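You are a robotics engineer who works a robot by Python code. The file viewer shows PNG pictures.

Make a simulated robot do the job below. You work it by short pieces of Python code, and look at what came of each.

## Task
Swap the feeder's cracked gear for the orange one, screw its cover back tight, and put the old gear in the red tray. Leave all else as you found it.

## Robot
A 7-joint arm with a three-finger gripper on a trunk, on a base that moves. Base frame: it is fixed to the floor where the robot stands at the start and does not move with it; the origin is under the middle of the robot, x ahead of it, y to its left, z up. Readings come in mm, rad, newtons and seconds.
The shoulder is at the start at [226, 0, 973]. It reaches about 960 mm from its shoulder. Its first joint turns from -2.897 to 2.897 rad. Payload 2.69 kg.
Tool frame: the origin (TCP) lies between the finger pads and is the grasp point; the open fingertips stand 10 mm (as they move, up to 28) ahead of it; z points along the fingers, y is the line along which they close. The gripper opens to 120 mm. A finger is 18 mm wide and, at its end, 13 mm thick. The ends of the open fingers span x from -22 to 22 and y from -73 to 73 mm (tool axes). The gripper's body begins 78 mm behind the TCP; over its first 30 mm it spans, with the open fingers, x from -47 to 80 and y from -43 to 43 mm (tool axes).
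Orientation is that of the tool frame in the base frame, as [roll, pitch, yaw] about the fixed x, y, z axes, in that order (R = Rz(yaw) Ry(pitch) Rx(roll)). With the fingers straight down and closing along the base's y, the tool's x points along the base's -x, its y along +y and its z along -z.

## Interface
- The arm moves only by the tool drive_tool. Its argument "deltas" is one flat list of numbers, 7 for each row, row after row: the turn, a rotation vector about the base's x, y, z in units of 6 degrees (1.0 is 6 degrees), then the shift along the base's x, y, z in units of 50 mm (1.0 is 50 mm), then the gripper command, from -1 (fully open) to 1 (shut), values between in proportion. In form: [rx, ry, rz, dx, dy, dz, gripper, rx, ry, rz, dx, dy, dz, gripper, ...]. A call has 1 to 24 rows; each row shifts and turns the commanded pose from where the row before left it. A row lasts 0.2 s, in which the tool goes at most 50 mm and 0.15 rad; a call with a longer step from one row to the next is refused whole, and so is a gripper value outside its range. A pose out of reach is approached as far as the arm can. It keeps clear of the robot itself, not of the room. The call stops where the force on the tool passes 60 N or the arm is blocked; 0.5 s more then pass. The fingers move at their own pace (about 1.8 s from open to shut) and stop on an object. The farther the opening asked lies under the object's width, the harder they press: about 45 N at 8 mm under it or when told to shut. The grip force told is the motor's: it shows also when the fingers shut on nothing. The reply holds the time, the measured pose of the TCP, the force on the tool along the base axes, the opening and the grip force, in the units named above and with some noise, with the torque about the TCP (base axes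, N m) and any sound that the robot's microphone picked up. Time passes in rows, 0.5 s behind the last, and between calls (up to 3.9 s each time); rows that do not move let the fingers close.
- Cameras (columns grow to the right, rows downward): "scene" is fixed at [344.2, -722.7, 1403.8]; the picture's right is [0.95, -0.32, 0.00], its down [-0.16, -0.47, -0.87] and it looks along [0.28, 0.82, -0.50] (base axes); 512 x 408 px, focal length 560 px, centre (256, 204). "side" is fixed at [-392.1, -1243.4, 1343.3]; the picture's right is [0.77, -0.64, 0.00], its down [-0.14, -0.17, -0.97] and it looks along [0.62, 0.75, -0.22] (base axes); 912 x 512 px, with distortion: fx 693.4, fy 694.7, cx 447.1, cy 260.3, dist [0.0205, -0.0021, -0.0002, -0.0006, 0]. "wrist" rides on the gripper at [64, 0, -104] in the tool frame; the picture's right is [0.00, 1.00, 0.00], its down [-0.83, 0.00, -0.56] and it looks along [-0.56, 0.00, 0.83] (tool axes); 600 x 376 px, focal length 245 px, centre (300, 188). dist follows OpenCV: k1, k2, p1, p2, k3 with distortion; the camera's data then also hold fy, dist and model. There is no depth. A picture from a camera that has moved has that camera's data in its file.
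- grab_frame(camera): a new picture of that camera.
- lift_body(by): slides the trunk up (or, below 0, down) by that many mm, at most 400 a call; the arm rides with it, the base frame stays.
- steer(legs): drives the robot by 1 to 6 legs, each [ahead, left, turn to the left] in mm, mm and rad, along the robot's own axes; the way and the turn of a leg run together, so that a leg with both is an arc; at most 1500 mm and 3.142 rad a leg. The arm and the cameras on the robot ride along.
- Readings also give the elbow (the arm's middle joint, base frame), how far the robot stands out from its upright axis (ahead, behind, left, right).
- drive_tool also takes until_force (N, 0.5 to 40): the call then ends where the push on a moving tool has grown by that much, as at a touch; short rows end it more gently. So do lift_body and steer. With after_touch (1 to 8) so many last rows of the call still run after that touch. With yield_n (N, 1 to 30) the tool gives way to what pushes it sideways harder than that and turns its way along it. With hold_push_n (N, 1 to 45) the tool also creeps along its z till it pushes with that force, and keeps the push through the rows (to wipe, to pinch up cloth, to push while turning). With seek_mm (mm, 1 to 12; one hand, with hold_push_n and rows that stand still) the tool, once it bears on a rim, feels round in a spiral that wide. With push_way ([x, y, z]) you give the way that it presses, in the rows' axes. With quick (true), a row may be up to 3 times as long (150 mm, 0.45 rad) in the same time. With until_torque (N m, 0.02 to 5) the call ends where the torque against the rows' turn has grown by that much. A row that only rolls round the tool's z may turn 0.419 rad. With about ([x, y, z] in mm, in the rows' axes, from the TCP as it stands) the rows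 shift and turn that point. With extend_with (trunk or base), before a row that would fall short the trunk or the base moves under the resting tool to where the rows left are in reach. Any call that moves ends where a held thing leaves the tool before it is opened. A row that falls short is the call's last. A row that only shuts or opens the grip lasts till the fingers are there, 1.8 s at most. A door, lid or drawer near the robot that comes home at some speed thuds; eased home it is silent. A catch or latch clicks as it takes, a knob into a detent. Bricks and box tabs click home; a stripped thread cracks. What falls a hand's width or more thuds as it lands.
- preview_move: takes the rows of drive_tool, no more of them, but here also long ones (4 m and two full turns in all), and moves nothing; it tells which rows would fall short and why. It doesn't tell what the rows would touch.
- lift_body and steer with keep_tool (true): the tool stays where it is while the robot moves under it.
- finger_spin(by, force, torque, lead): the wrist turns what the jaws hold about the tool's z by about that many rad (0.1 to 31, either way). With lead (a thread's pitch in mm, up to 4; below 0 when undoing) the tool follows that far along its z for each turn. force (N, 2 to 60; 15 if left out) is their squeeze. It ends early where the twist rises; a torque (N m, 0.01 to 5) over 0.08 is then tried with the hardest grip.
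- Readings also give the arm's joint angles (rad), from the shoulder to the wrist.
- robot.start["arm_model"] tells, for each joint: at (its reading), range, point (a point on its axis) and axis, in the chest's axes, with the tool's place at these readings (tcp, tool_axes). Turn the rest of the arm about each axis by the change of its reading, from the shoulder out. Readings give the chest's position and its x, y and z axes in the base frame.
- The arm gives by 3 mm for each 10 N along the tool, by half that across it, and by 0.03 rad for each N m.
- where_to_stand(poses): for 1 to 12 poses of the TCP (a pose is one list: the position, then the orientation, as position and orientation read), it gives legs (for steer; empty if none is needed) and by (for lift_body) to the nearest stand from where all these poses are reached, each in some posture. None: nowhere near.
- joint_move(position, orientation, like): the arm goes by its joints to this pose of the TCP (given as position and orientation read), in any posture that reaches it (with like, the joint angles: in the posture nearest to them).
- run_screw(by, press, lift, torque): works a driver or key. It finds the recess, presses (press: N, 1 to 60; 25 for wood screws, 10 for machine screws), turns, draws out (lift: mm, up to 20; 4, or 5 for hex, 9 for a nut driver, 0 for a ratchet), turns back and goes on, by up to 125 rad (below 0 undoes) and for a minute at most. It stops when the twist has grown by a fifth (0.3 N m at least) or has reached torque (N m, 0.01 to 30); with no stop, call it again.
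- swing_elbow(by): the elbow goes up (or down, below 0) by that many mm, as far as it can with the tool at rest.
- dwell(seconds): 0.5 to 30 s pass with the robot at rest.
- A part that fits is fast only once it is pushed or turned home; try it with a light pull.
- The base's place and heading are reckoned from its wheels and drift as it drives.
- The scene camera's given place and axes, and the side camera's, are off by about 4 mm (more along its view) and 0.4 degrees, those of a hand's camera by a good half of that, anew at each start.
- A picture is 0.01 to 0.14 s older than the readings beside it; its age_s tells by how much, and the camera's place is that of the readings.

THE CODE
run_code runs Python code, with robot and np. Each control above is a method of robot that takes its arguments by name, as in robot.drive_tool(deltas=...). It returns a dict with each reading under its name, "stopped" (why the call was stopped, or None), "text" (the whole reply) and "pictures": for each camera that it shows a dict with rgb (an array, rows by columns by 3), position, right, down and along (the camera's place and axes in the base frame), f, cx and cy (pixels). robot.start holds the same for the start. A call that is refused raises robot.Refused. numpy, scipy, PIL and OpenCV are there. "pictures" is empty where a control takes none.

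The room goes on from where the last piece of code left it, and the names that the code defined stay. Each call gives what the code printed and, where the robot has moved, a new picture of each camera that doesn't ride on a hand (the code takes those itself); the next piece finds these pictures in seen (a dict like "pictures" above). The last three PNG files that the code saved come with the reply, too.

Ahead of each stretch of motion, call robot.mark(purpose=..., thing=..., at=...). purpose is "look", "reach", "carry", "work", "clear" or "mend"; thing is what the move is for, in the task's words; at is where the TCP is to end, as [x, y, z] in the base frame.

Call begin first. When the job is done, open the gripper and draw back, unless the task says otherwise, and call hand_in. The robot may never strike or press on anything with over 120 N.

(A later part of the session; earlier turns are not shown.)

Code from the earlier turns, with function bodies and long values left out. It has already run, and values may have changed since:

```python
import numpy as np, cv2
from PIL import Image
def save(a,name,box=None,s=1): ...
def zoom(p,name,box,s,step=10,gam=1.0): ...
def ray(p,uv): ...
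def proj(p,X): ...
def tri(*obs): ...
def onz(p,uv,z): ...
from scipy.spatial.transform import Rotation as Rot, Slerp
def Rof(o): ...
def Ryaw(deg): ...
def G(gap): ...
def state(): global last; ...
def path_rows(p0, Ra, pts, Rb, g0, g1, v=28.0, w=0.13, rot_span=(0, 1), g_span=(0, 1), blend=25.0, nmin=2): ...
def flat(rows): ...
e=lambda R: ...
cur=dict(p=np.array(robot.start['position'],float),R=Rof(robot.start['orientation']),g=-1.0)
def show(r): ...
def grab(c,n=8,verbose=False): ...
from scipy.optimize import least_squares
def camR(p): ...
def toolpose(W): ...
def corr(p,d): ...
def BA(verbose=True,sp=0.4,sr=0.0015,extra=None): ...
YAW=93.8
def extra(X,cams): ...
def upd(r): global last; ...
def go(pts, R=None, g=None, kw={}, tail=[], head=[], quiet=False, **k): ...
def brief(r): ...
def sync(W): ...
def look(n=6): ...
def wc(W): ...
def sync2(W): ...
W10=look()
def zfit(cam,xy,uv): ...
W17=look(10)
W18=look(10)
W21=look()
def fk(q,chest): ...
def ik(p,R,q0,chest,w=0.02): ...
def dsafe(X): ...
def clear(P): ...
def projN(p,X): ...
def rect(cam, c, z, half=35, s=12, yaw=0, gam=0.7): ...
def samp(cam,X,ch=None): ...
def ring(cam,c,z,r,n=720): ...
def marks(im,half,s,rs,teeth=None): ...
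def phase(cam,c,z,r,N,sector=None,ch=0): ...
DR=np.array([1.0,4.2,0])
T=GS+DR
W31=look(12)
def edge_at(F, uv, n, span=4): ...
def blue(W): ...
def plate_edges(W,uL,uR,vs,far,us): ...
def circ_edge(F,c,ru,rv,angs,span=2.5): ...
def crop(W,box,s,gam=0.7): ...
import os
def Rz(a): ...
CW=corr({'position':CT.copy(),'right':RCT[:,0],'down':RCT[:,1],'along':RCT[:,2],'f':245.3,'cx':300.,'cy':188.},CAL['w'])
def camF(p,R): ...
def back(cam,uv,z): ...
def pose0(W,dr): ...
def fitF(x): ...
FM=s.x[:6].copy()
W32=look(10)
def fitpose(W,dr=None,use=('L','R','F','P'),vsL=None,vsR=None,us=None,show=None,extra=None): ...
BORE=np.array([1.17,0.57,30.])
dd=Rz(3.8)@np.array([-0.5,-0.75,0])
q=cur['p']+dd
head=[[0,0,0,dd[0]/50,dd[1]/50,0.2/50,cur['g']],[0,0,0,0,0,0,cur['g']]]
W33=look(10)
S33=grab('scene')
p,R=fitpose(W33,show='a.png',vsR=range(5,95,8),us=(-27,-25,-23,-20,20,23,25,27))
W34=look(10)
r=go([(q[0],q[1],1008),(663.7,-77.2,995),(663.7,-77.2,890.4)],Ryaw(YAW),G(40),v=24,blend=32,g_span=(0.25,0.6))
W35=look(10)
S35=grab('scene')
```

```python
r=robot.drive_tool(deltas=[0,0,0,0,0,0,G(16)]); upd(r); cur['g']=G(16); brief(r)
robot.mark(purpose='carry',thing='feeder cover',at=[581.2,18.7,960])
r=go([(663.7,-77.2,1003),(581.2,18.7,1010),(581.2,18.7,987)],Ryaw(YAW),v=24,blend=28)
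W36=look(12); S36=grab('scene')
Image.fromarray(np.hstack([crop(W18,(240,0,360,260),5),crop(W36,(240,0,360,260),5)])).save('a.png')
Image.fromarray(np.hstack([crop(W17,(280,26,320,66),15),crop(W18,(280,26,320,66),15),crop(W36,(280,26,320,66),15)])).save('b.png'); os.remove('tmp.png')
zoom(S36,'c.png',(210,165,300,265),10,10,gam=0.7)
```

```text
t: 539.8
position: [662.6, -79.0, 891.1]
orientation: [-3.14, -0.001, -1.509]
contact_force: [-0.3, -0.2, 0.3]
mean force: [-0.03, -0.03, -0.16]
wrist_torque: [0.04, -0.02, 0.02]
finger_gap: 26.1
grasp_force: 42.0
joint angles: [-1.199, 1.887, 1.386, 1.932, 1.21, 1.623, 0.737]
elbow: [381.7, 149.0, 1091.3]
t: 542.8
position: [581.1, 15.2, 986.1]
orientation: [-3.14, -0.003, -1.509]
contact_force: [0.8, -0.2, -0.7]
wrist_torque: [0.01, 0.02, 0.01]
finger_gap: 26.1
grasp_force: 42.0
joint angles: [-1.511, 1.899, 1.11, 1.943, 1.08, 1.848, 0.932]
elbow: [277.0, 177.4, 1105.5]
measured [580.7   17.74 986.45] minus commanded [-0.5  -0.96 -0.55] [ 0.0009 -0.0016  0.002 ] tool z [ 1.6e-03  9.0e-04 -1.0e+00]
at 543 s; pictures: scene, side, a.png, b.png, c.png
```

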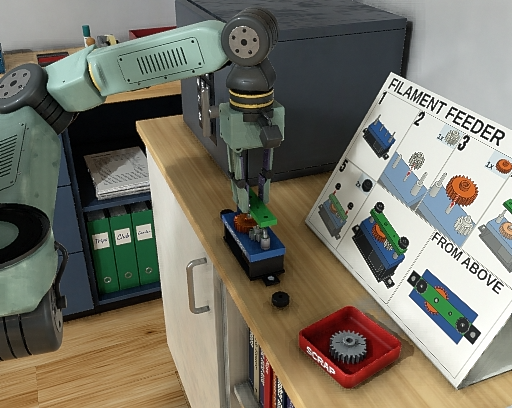

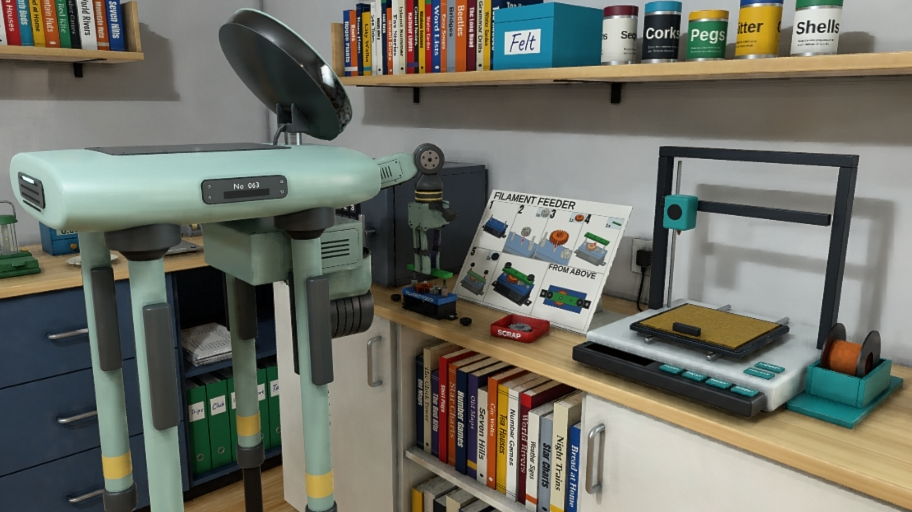

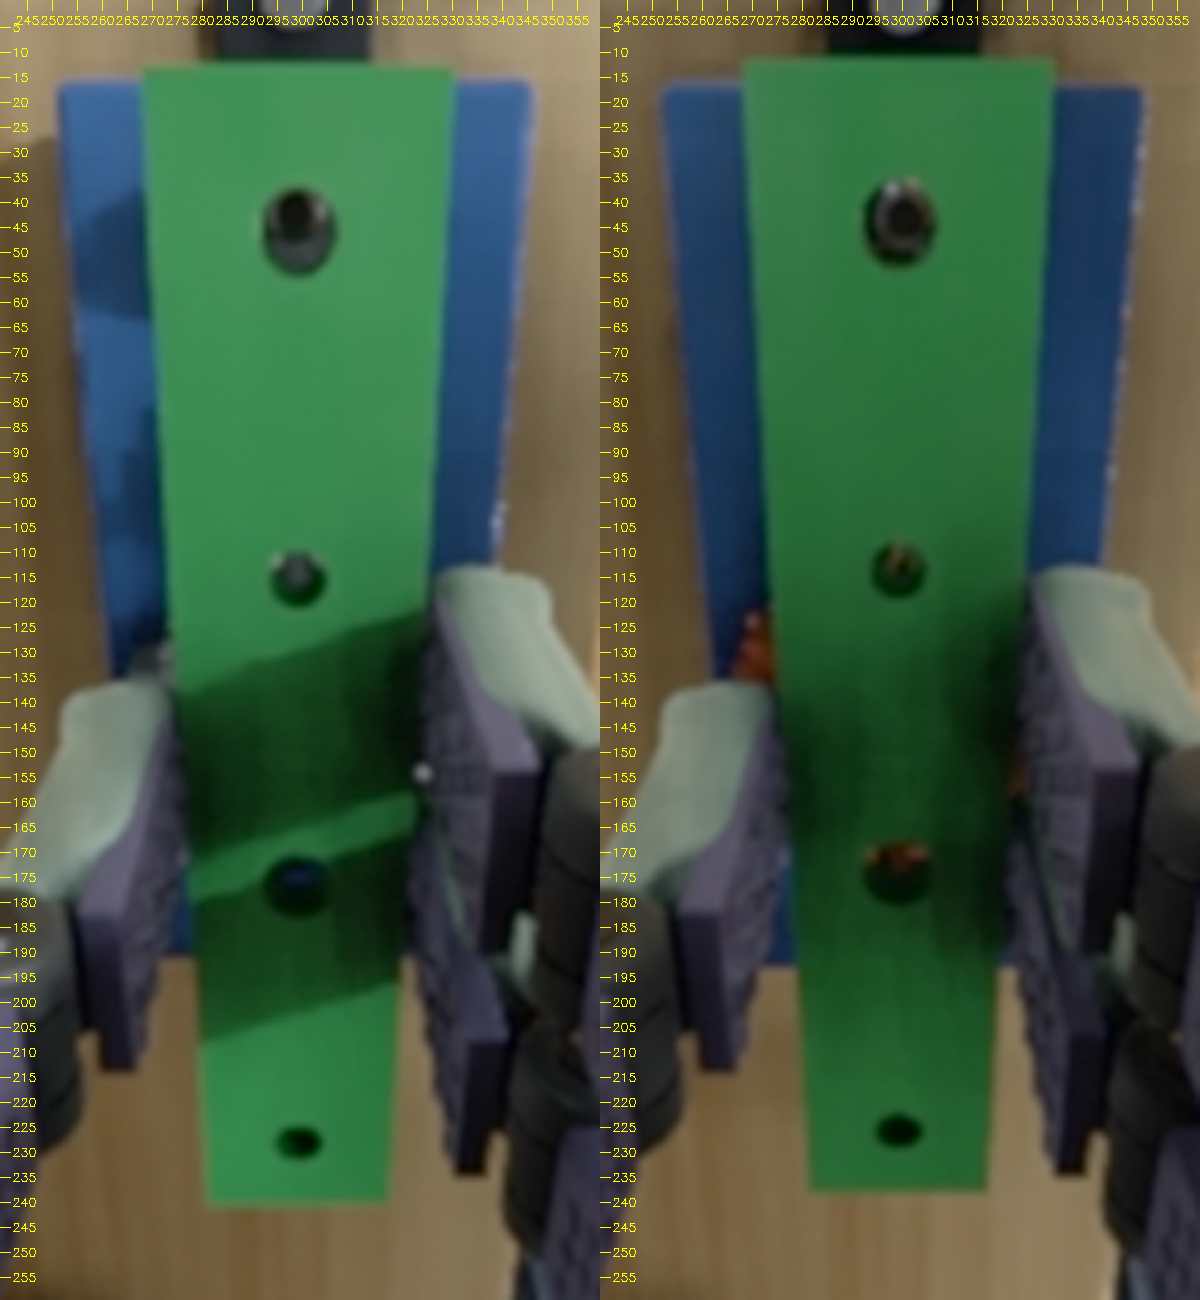

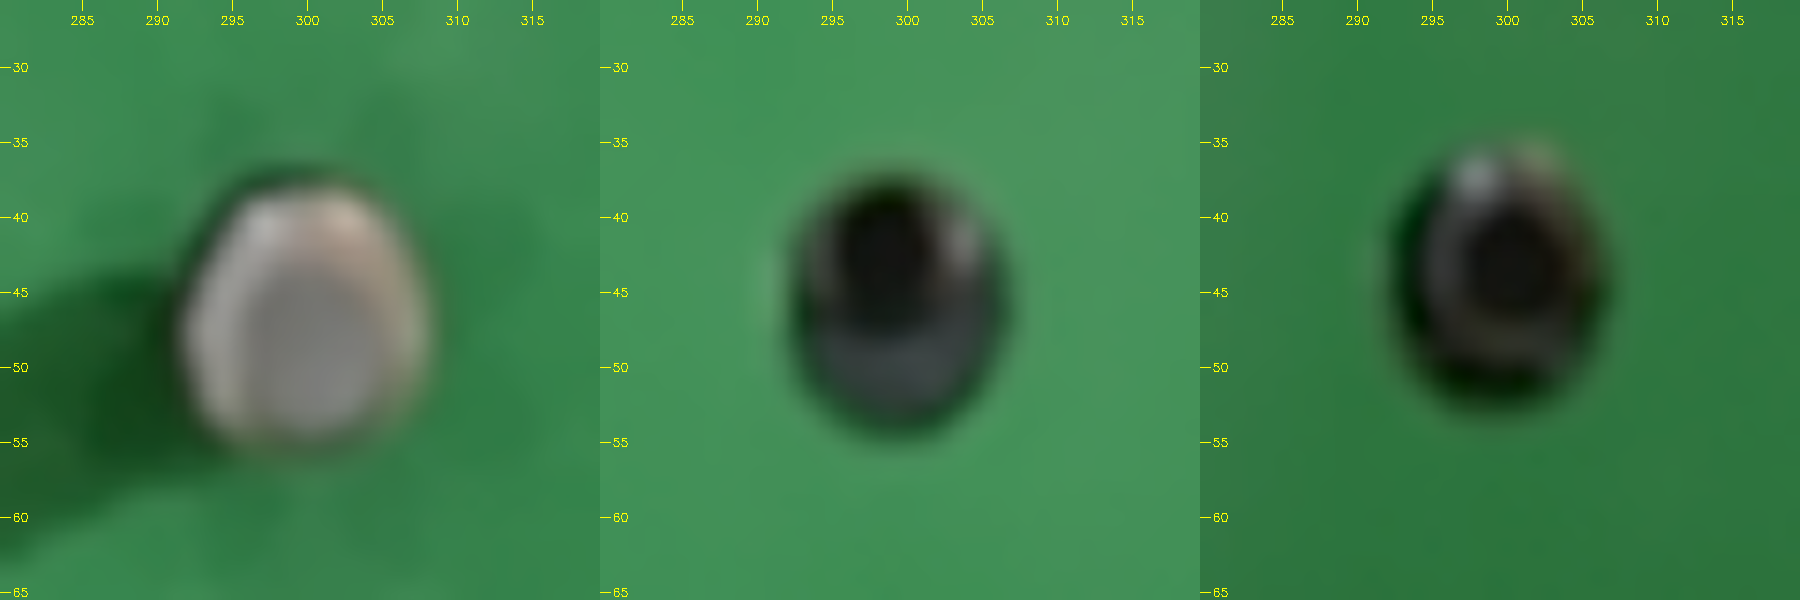

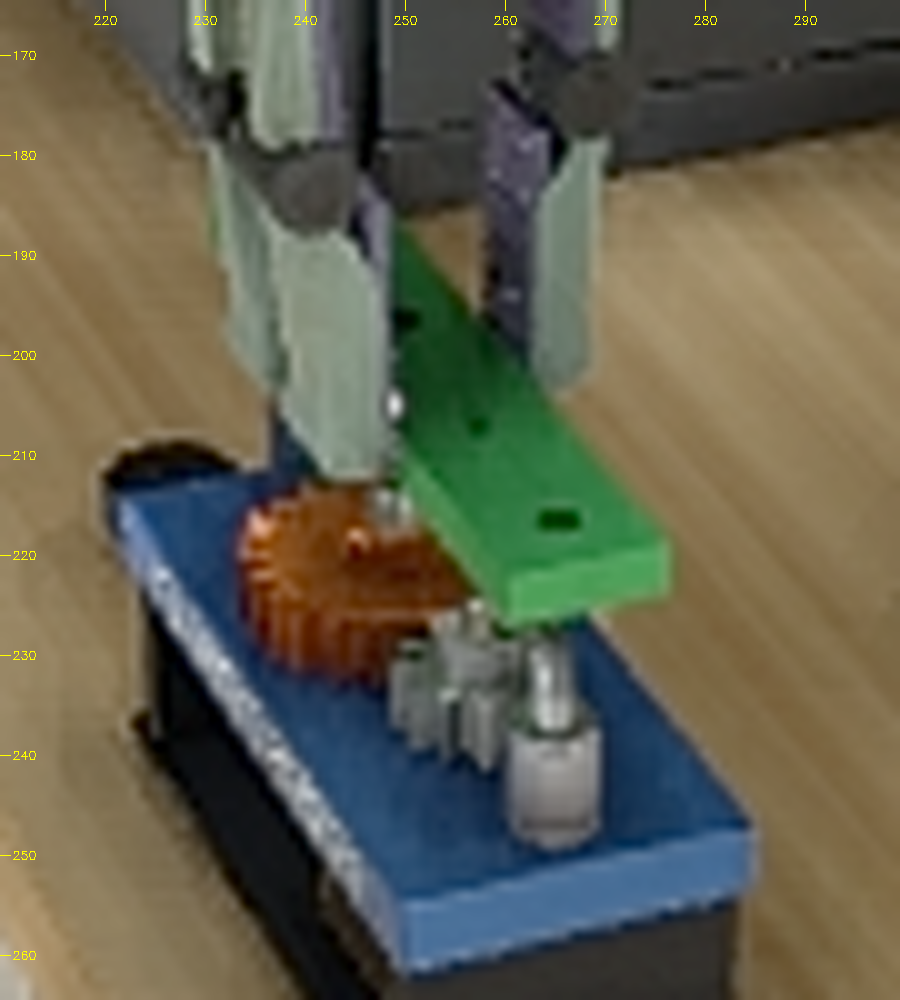

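```python
def hole(W,c,ru,rv):
    F=W['rgb'][...,1].astype(float)-0.5*W['rgb'][...,0]; F=-np.log(np.maximum(F,3)+15)
    P=circ_edge(F,c,ru,rv,range(0,360,15),2)
    s=least_squares(lambda x:np.hypot((P[:,0]-x[0])/x[2],(P[:,1]-x[1])/x[3])*x[2]-x[2],[c[0],c[1],ru,rv],loss='soft_l1',f_scale=0.3); return s.x
def cover_in_tool(W,hn,hf):
    a=hole(W,hn,7,8.3); b=hole(W,hf,4.3,3.2)
    z=least_squares(lambda z:np.linalg.norm(back(CW,a[:2],z[0])[0]-back(CW,b[:2],z[0])[0])-LS,[20]).x[0]
    return back(CW,a[:2],z)[0],back(CW,b[:2],z)[0],a,b
LS=107.6
A0,B0,a,b=cover_in_tool(W18,(299.3,45.7),(299.2,228)); print(A0.round(2),B0.round(2),a.round(2),b.round(2))
A1,B1,a,b=cover_in_tool(W36,(299.5,43.8),(299.3,225.5)); print(A1.round(2),B1.round(2),a.round(2),b.round(2))
def near_edge(W,us,v): return np.array([edge_at(blue(W),np.array([u,v],float),(0,-1),2.5)[0] for u in us])
YN=[None]
res={}
for nm,W,dr,us,fx in (('W17',W17,0*DR,(249,254,259,263,335,340,345,350),(-21,-20,20,21)),('W18',W18,0*DR,(256,259,262,335,338,341),(-22,-21,21,22)),('W36',W36,DR,(257,260,263,335,339,343),(-22,-21,21,22))):
    ne=near_edge(W,us,16.5)
    ex=None if YN[0] is None else (lambda c:(back(c,ne,910.5)[:,1]-YN[0])/0.25)
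    p,R=fitpose(W,dr,use=('L','R','F'),vsL=range(24,125,6),vsR=range(24,105,6),us=(-20.5,-20,20,20.5) if nm=='W17' else (-23,-22.5,22.5,23),extra=ex,show=nm+'.png')
    yn=back(camF(p,R),ne,910.5)[:,1]; print(' near edge',yn.round(2))
    if YN[0] is None: YN[0]=np.median(yn)
    A,B=(A1,B1) if nm=='W36' else (A0,B0)
    print(nm,'holes in F',(p+R@(A+[0,0,9])).round(2),(p+R@(B+[0,0,9])).round(2))
    if nm=='W36': print('stud tip',back(camF(p,R),(300.6,43.3),951).round(2))
    if nm=='W17': print('stud tip',back(camF(p,R),(300.1,49),951).round(2))
```

```text
[ 5.453e+01 -1.000e-02  2.008e+01] [-53.07  -0.11  20.08] [299.37  46.28   6.96   8.05] [299.34 228.1    3.34   2.55]
[ 5.509e+01 -3.000e-02  2.171e+01] [-52.51  -0.18  21.71] [299.32  44.49   6.75   7.91] [299.26 225.83   3.77   2.57]
fit [-0.339 -0.478  0.979  0.     0.002  0.001] cost 8.6 TCP in F [ 4.7000e-01 -1.2060e+01  9.5927e+02] yaw 89.93 z axis [-3.e-03 -1.e-04 -1.e+00]
 near edge [-78.11 -78.02 -78.06 -78.1  -78.24 -78.2  -78.15 -78.15]
W17 holes in F [ 3.3000e-01 -6.6590e+01  9.3019e+02] [5.6000e-01 4.1010e+01 9.3018e+02]
stud tip [[ 8.000e-02 -6.648e+01  9.510e+02]]
fit [-0.172 -0.015 -0.108  0.     0.002  0.004] cost 20.6 TCP in F [-8.6000e-01 -1.1720e+01  9.8933e+02] yaw 90.15 z axis [-1.1e-03  8.0e-04 -1.0e+00]
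 near edge [-77.96 -78.01 -78.07 -78.21 -78.21 -78.22]
W18 holes in F [-7.400e-01 -6.622e+01  9.602e+02] [-9.2000e-01  4.1380e+01  9.6029e+02]
fit [ 0.071  0.878  1.51  -0.003  0.002  0.002] cost 13.9 TCP in F [-1.1000e-01 -1.2050e+01  9.8796e+02] yaw 90.21 z axis [-2.0e-04 -2.2e-03 -1.0e+00]
 near edge [-78.53 -78.38 -78.39 -78.13 -78.14 -78.04]
W36 holes in F [ 1.2000e-01 -6.7210e+01  9.5737e+02] [-1.3000e-01  4.0390e+01  9.5713e+02]
stud tip [[-4.800e-01 -6.674e+01  9.510e+02]]
at 543 s; pictures: W17.png, W18.png, W36.png
```

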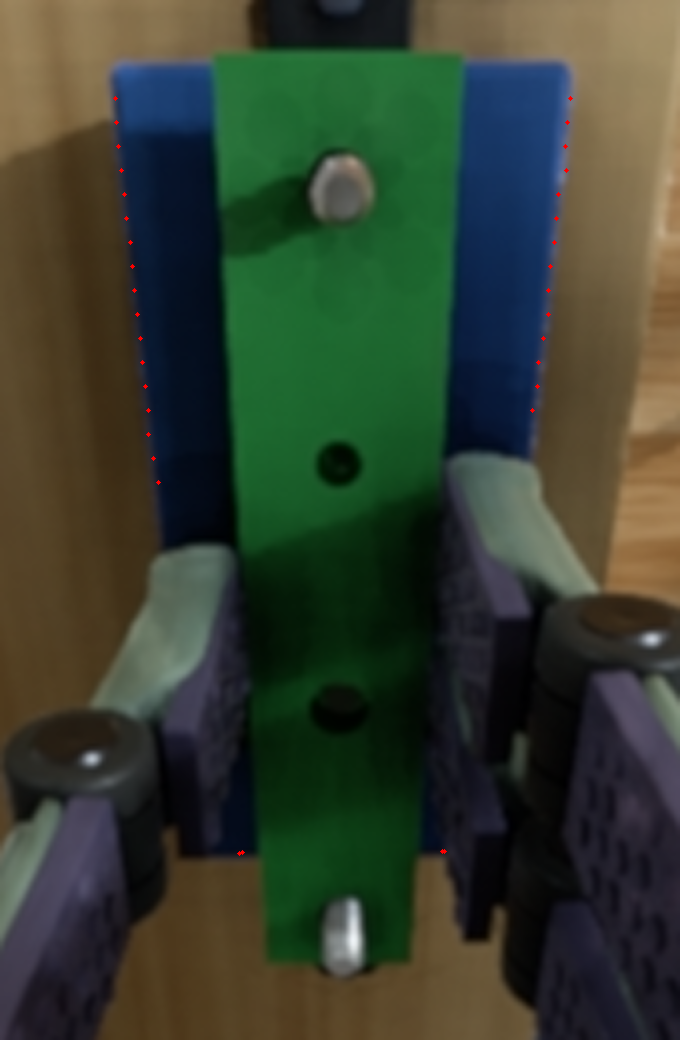

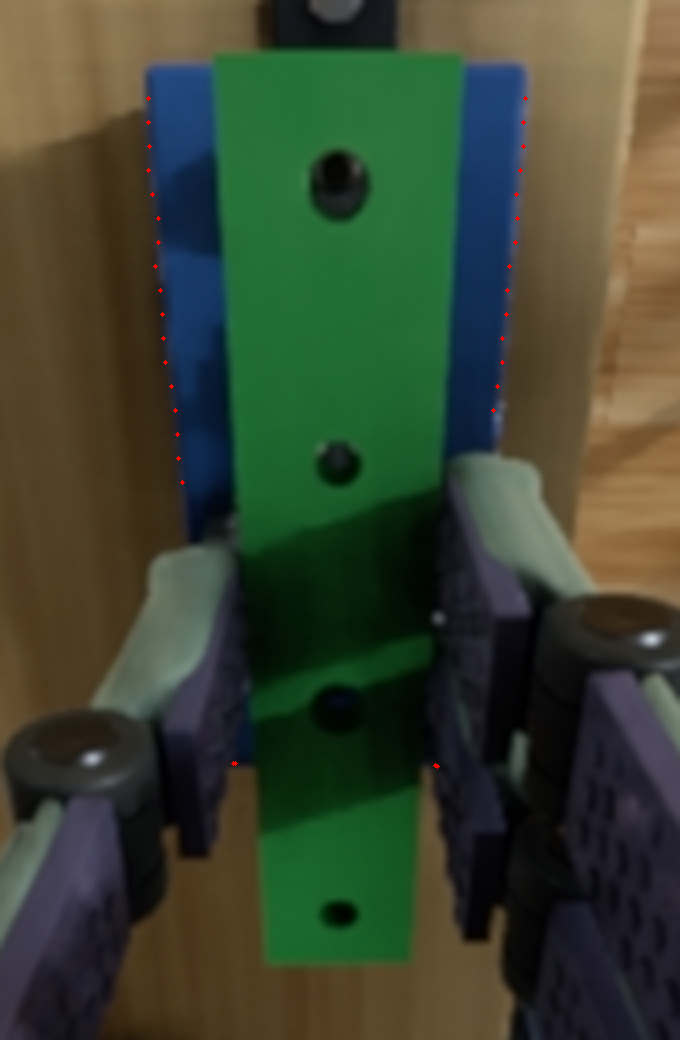

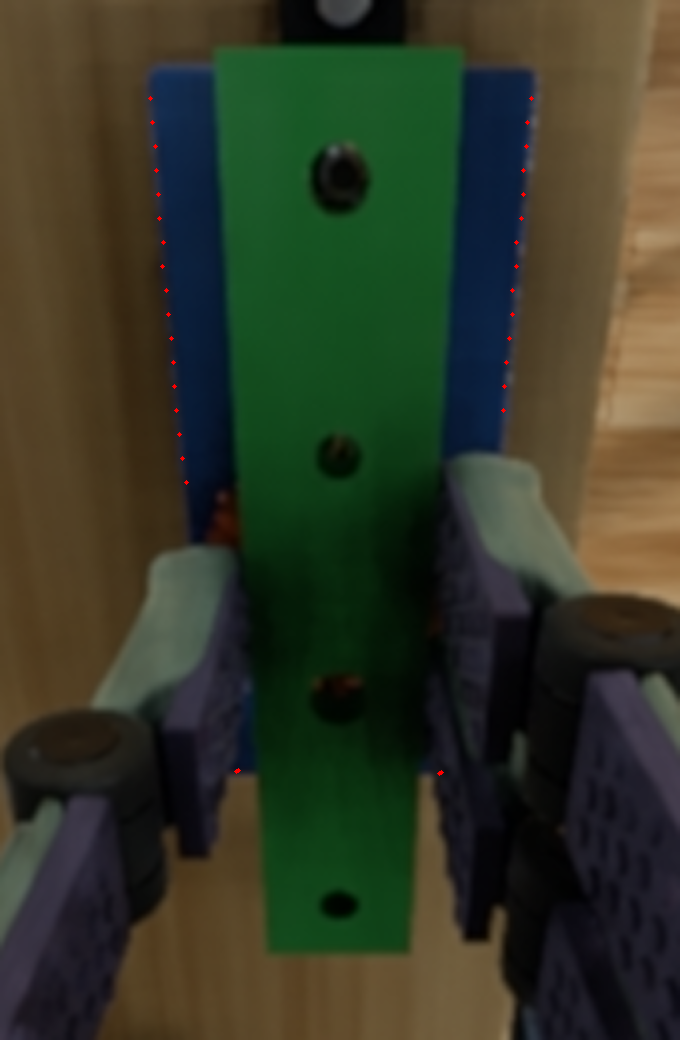

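```python
robot.mark(purpose='work',thing='feeder cover',at=[581,19,960])
q=cur['p']+Rz(3.8)@np.array([-0.25,0.35,0])
r=go([(q[0],q[1],984.5),(q[0],q[1],956)],v=3.5,blend=2,kw=dict(until_force=9))
W37=look(12); S37=grab('scene')
Image.fromarray(np.hstack([crop(W17,(235,0,365,260),5),crop(W37,(235,0,365,260),5)])).save('a.png'); os.remove('tmp.png')
zoom(S37,'c.png',(210,165,300,265),10,10,gam=0.7)
```

```text
t: 545.9
position: [582.0, 17.1, 961.3]
orientation: [-3.141, 0.0, -1.506]
contact_force: [0.4, -0.5, 1.2]
wrist_torque: [-0.03, -0.03, -0.06]
finger_gap: 26.1
grasp_force: 42.1
joint angles: [-1.527, 1.876, 1.154, 1.986, 1.112, 1.805, 0.93]
elbow: [273.1, 179.6, 1098.0]
stopped in row 12: the force on the tool changed by as much as was asked; the commanded pose now lies on the row's line, as far along as the tool got
measured [581.01  19.05 959.49] minus commanded [-0.99  1.95 -1.81] [-0.0001 -0.0011  0.0035] tool z [ 0.0017 -0.     -1.    ]
at 546 s; pictures: scene, side, a.png, c.png
```

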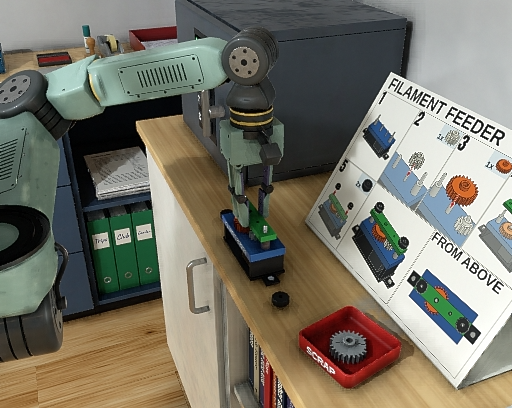

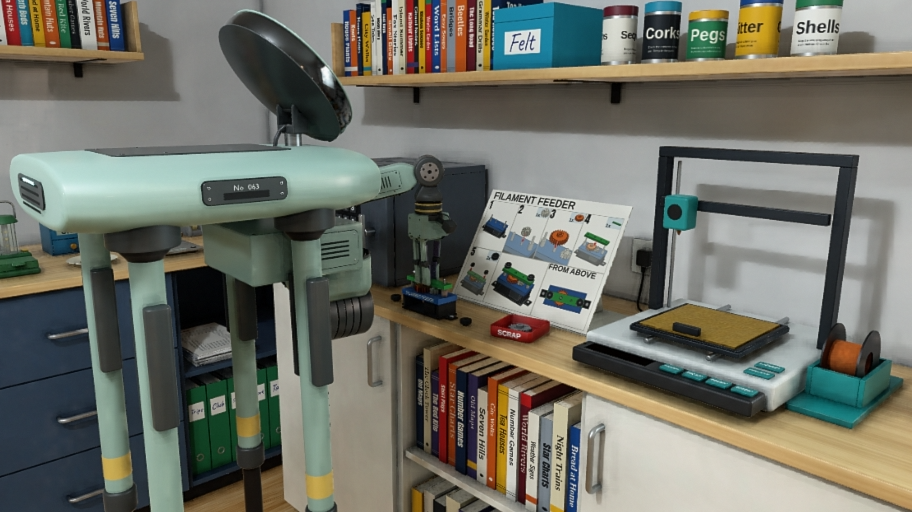

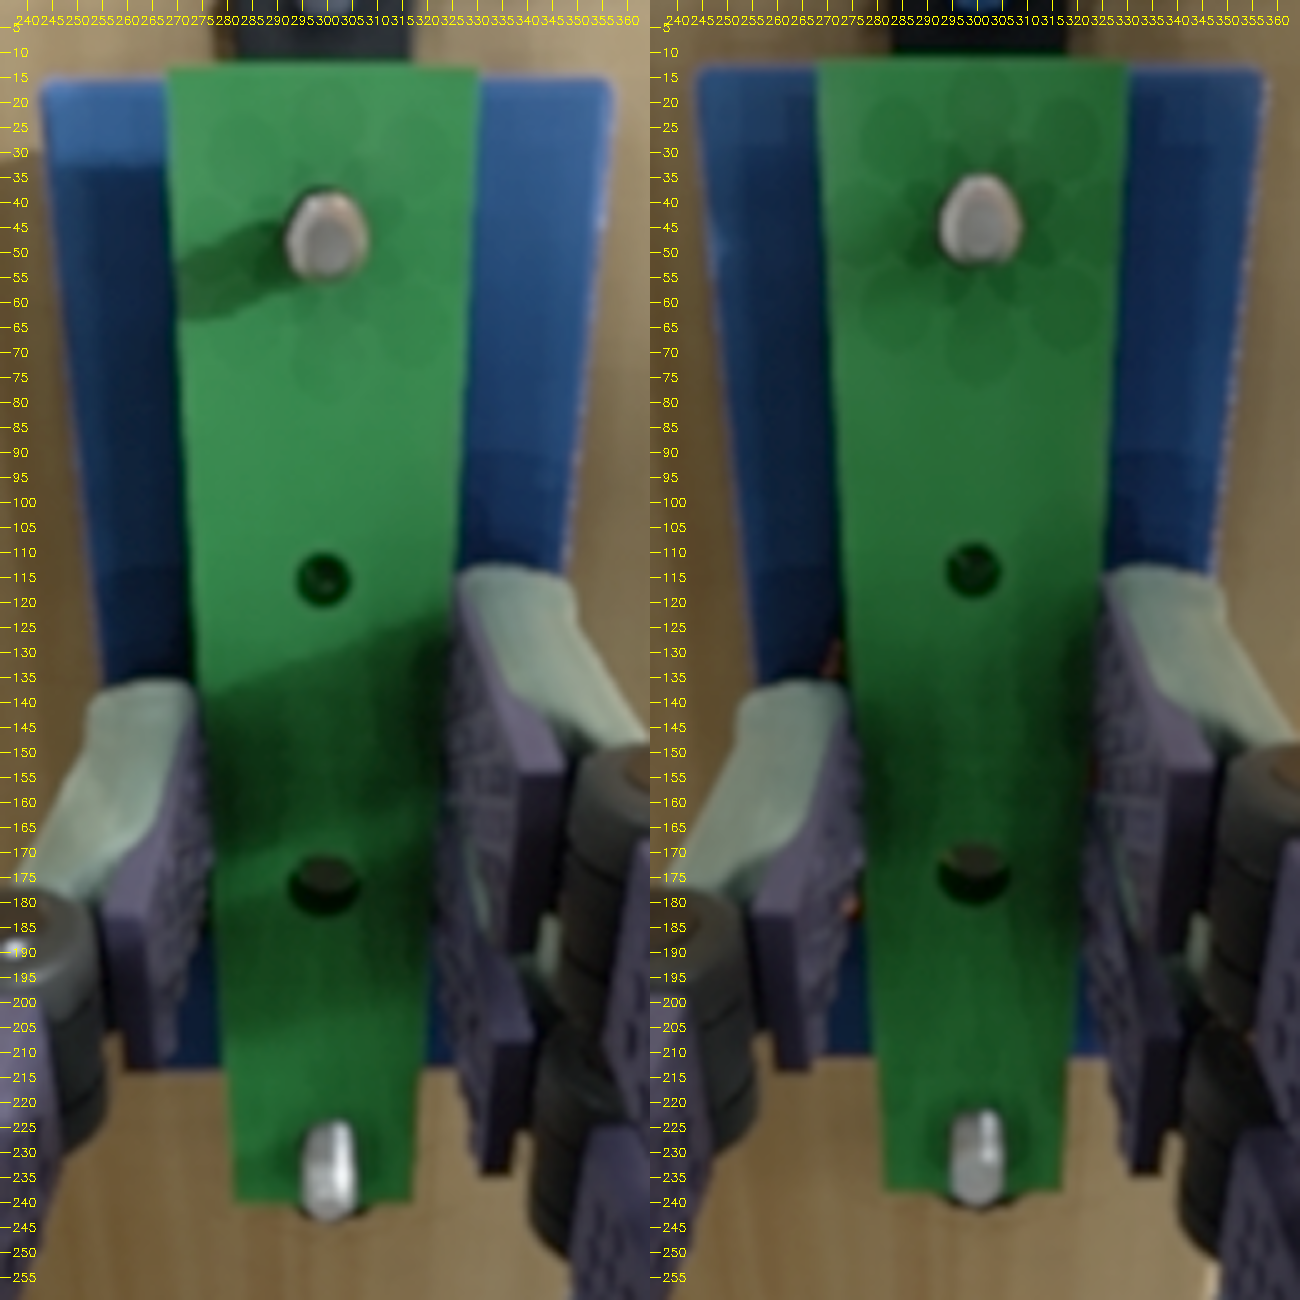

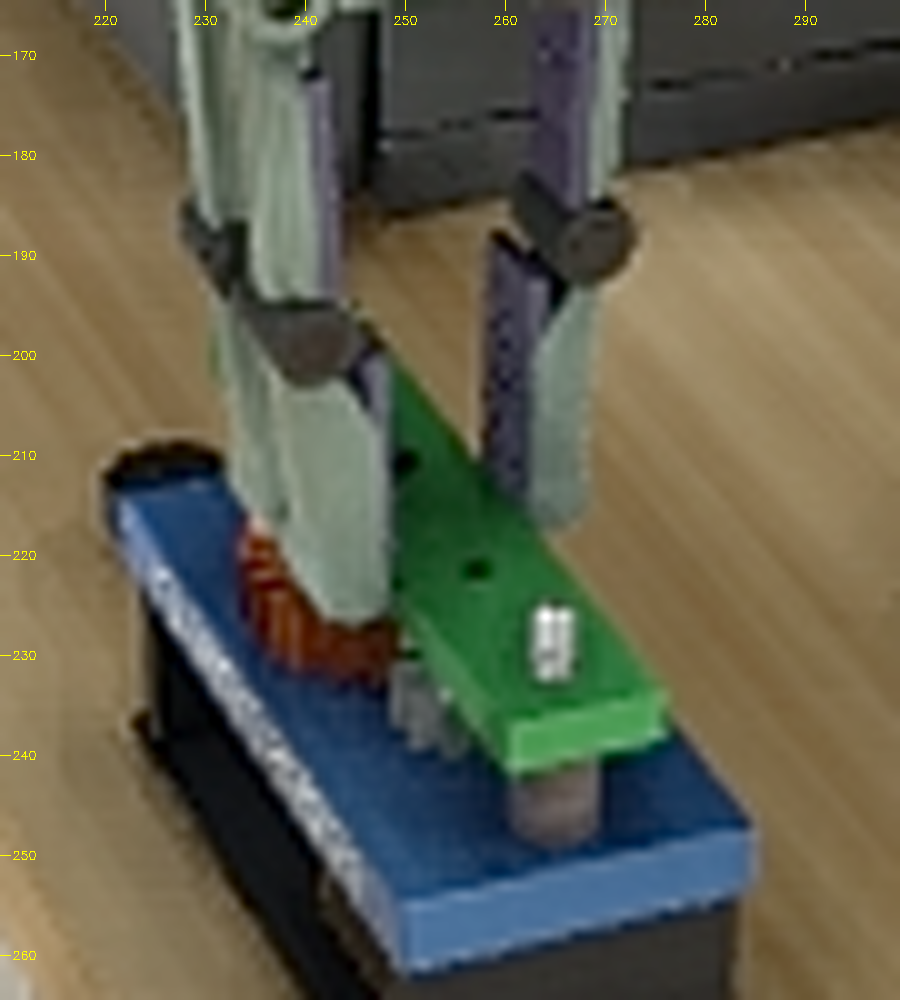

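```python
cur['p']=np.array([q[0],q[1],960.6]); cur['R']=Ryaw(YAW); COVC=cur['p'].copy()
robot.mark(purpose='clear',thing='feeder cover',at=[581,19,1000])
r=robot.drive_tool(deltas=[0,0,0,0,0,0,G(40)]); upd(r); cur['g']=G(40); print(r['t'],r['finger_gap'],r['contact_force'])
W38=look(10); zoom(W38,'c.png',(235,0,365,260),4,10,gam=0.7)
robot.mark(purpose='reach',thing='near thumb nut',at=[581.3,-114.7,893])
r=go([(q[0],q[1],1003),(581.3,-114.7,1003),(581.3,-114.7,893.2)],Ryaw(YAW),v=24,blend=24)
W39=look(10); S39=grab('scene')
Image.fromarray(np.hstack([crop(W10,(255,105,345,215),8,0.6),crop(W39,(255,105,345,215),8,0.6)])).save('a.png'); os.remove('tmp.png')
zoom(S39,'b.png',(210,175,300,265),10,10,gam=0.7)
print(projN(CW,np.array([0,0,17.5])))
```

```text
546.7 40.5 [0.2, -1.4, -1.2]
measured [580.98  19.04 959.49] minus commanded [ 0.06  0.01 -1.11] [-0.0001 -0.0015  0.002 ] tool z [ 1.5e-03 -1.0e-04 -1.0e+00]
t: 550.2
position: [580.4, -117.3, 892.2]
orientation: [-3.141, 0.0, -1.506]
contact_force: [0.6, -0.1, 0.5]
wrist_torque: [-0.01, -0.01, 0.01]
finger_gap: 40.5
grasp_force: 0.0
joint angles: [-1.295, 1.873, 1.262, 2.21, 1.145, 1.625, 0.536]
elbow: [351.6, 164.5, 1089.7]
measured [ 580.28 -115.77  892.6 ] minus commanded [-1.02 -1.07 -0.6 ] [ 0.0017 -0.0023  0.0017] tool z [ 0.0023  0.0017 -1.    ]
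[299.45459234 160.42070521]
at 550 s; pictures: scene, side, c.png, a.png, b.png
```

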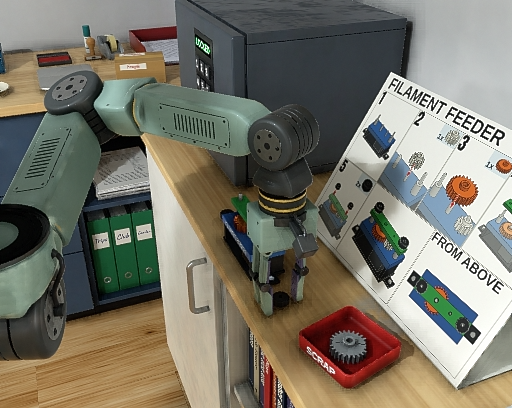

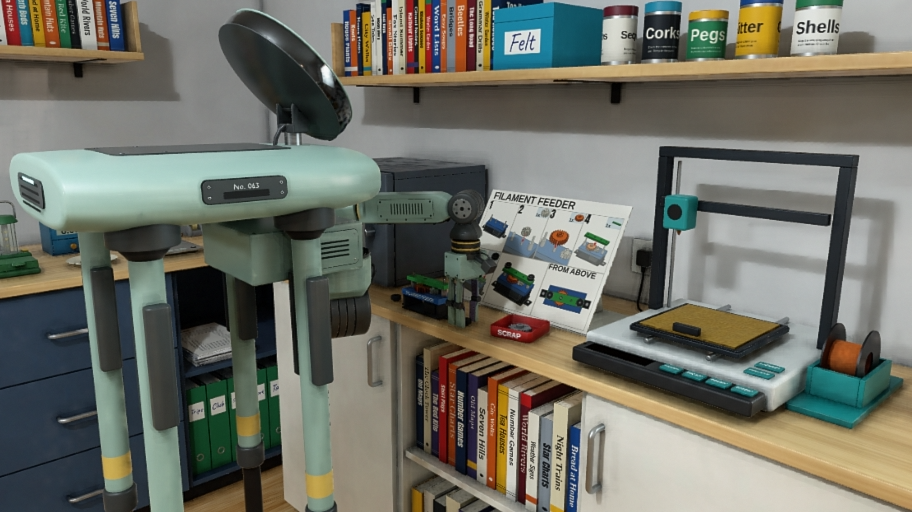

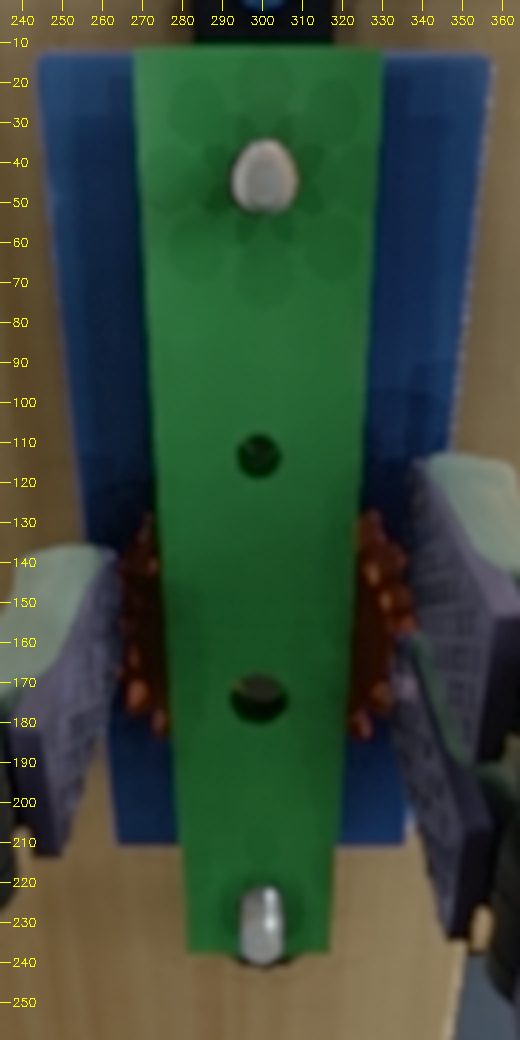

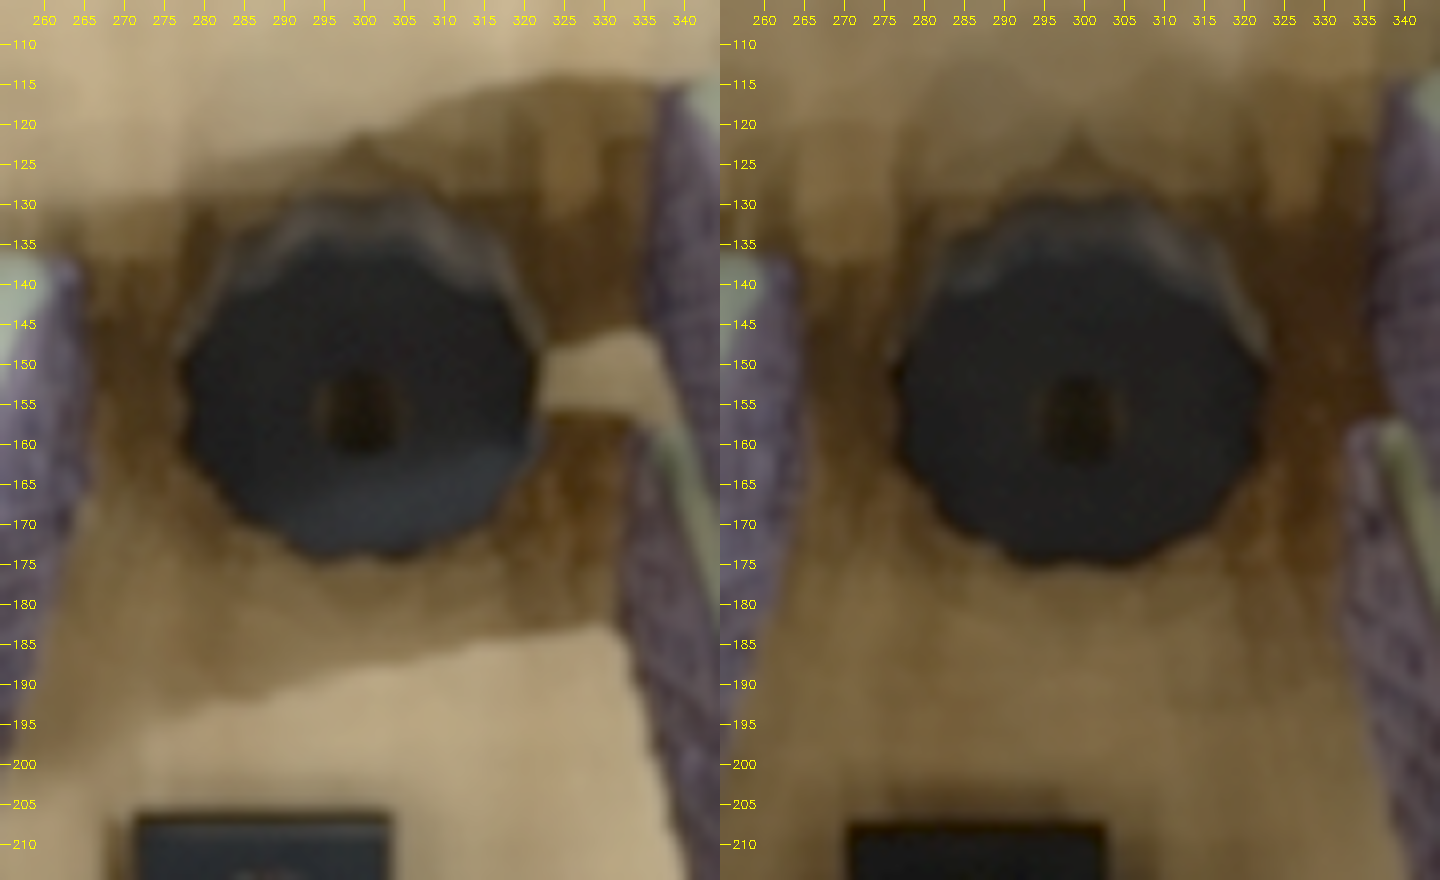

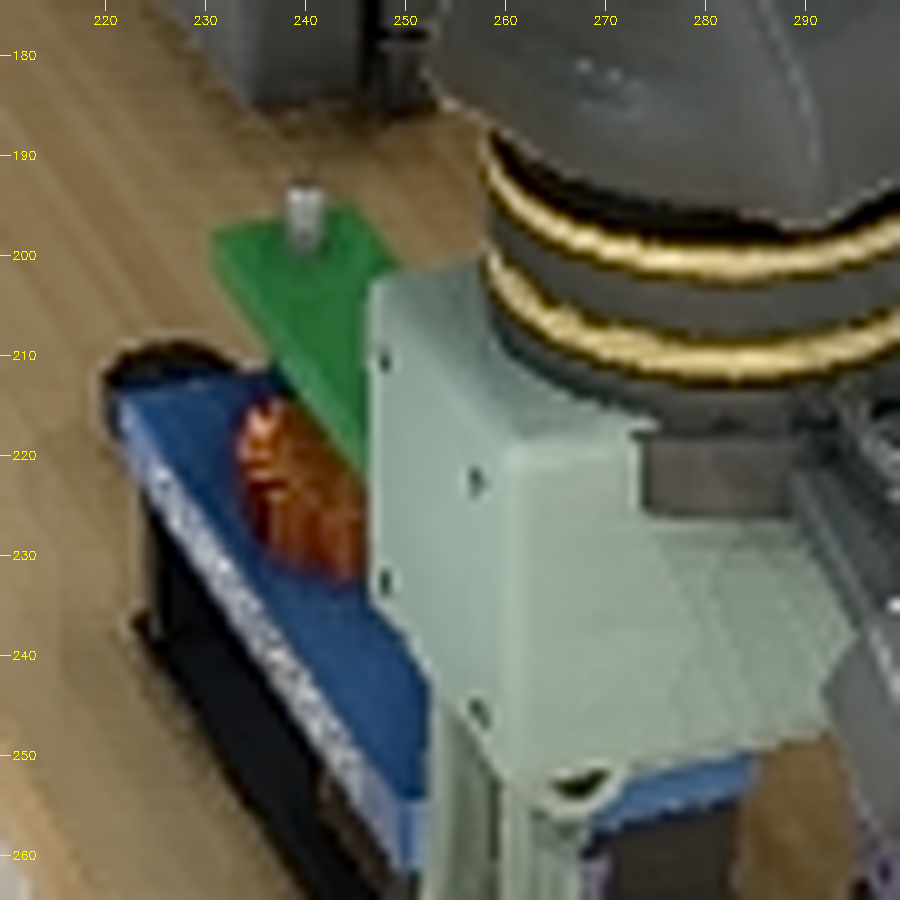

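```python
q=cur['p']+[0.15,-2.0,0.2]
r=go([q],g=G(31),nmin=2,tail=[[0,0,0,0,0,0,G(15)]])
W40=look(10)
# near stud in commanded terms: the cover's near hole lay 55.1 mm along the tool's x when it was seated
SN=COVC+Ryaw(YAW).apply([54.9,0,0])+Rz(3.8)@np.array([-0.2,0,0]); SF=COVC+Ryaw(YAW).apply([-52.7,0,0])+Rz(3.8)@np.array([-0.2,0,0]); print(SN,SF)
robot.mark(purpose='carry',thing='near thumb nut',at=[float(SN[0]),float(SN[1]),975])
r=go([(q[0],q[1],1004),(SN[0],SN[1],1008),(SN[0],SN[1],988)],Ryaw(YAW),v=24,blend=24)
W41=look(12); S41=grab('scene')
zoom(W40,'a.png',(255,105,345,215),8,5,gam=0.5)
zoom(W41,'b.png',(235,40,365,280),5,10,gam=0.6)
zoom(S41,'c.png',(220,180,300,265),10,10,gam=0.7)
```

```text
t: 551.4
position: [580.3, -117.9, 893.1]
orientation: [-3.141, 0.0, -1.506]
contact_force: [-0.4, 0.2, -0.1]
wrist_torque: [-0.03, -0.01, 0.0]
finger_gap: 24.8
grasp_force: 35.0
joint angles: [-1.29, 1.874, 1.262, 2.208, 1.145, 1.623, 0.534]
elbow: [350.5, 161.8, 1091.8]
measured [ 581.61 -117.74  893.57] minus commanded [ 0.16 -1.04  0.17] [-0.0019 -0.0025  0.0017] tool z [ 0.0025 -0.0019 -1.    ]
[584.36623061 -35.75989335 960.6       ] [577.23515892  71.60354464 960.6       ]
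t: 554.0
position: [584.2, -39.1, 986.8]
orientation: [-3.14, 0.0, -1.508]
contact_force: [-0.2, -0.9, -0.3]
wrist_torque: [-0.03, 0.02, 0.0]
finger_gap: 24.8
grasp_force: 37.2
joint angles: [-1.405, 1.888, 1.077, 1.997, 1.059, 1.854, 0.764]
elbow: [314.9, 171.2, 1101.8]
measured [584.23 -36.18 986.79] minus commanded [-0.14 -0.42 -1.21] [ 0.0016 -0.0023  0.0026] tool z [ 0.0023  0.0016 -1.    ]
at 554 s; pictures: scene, side, a.png, b.png, c.png
```

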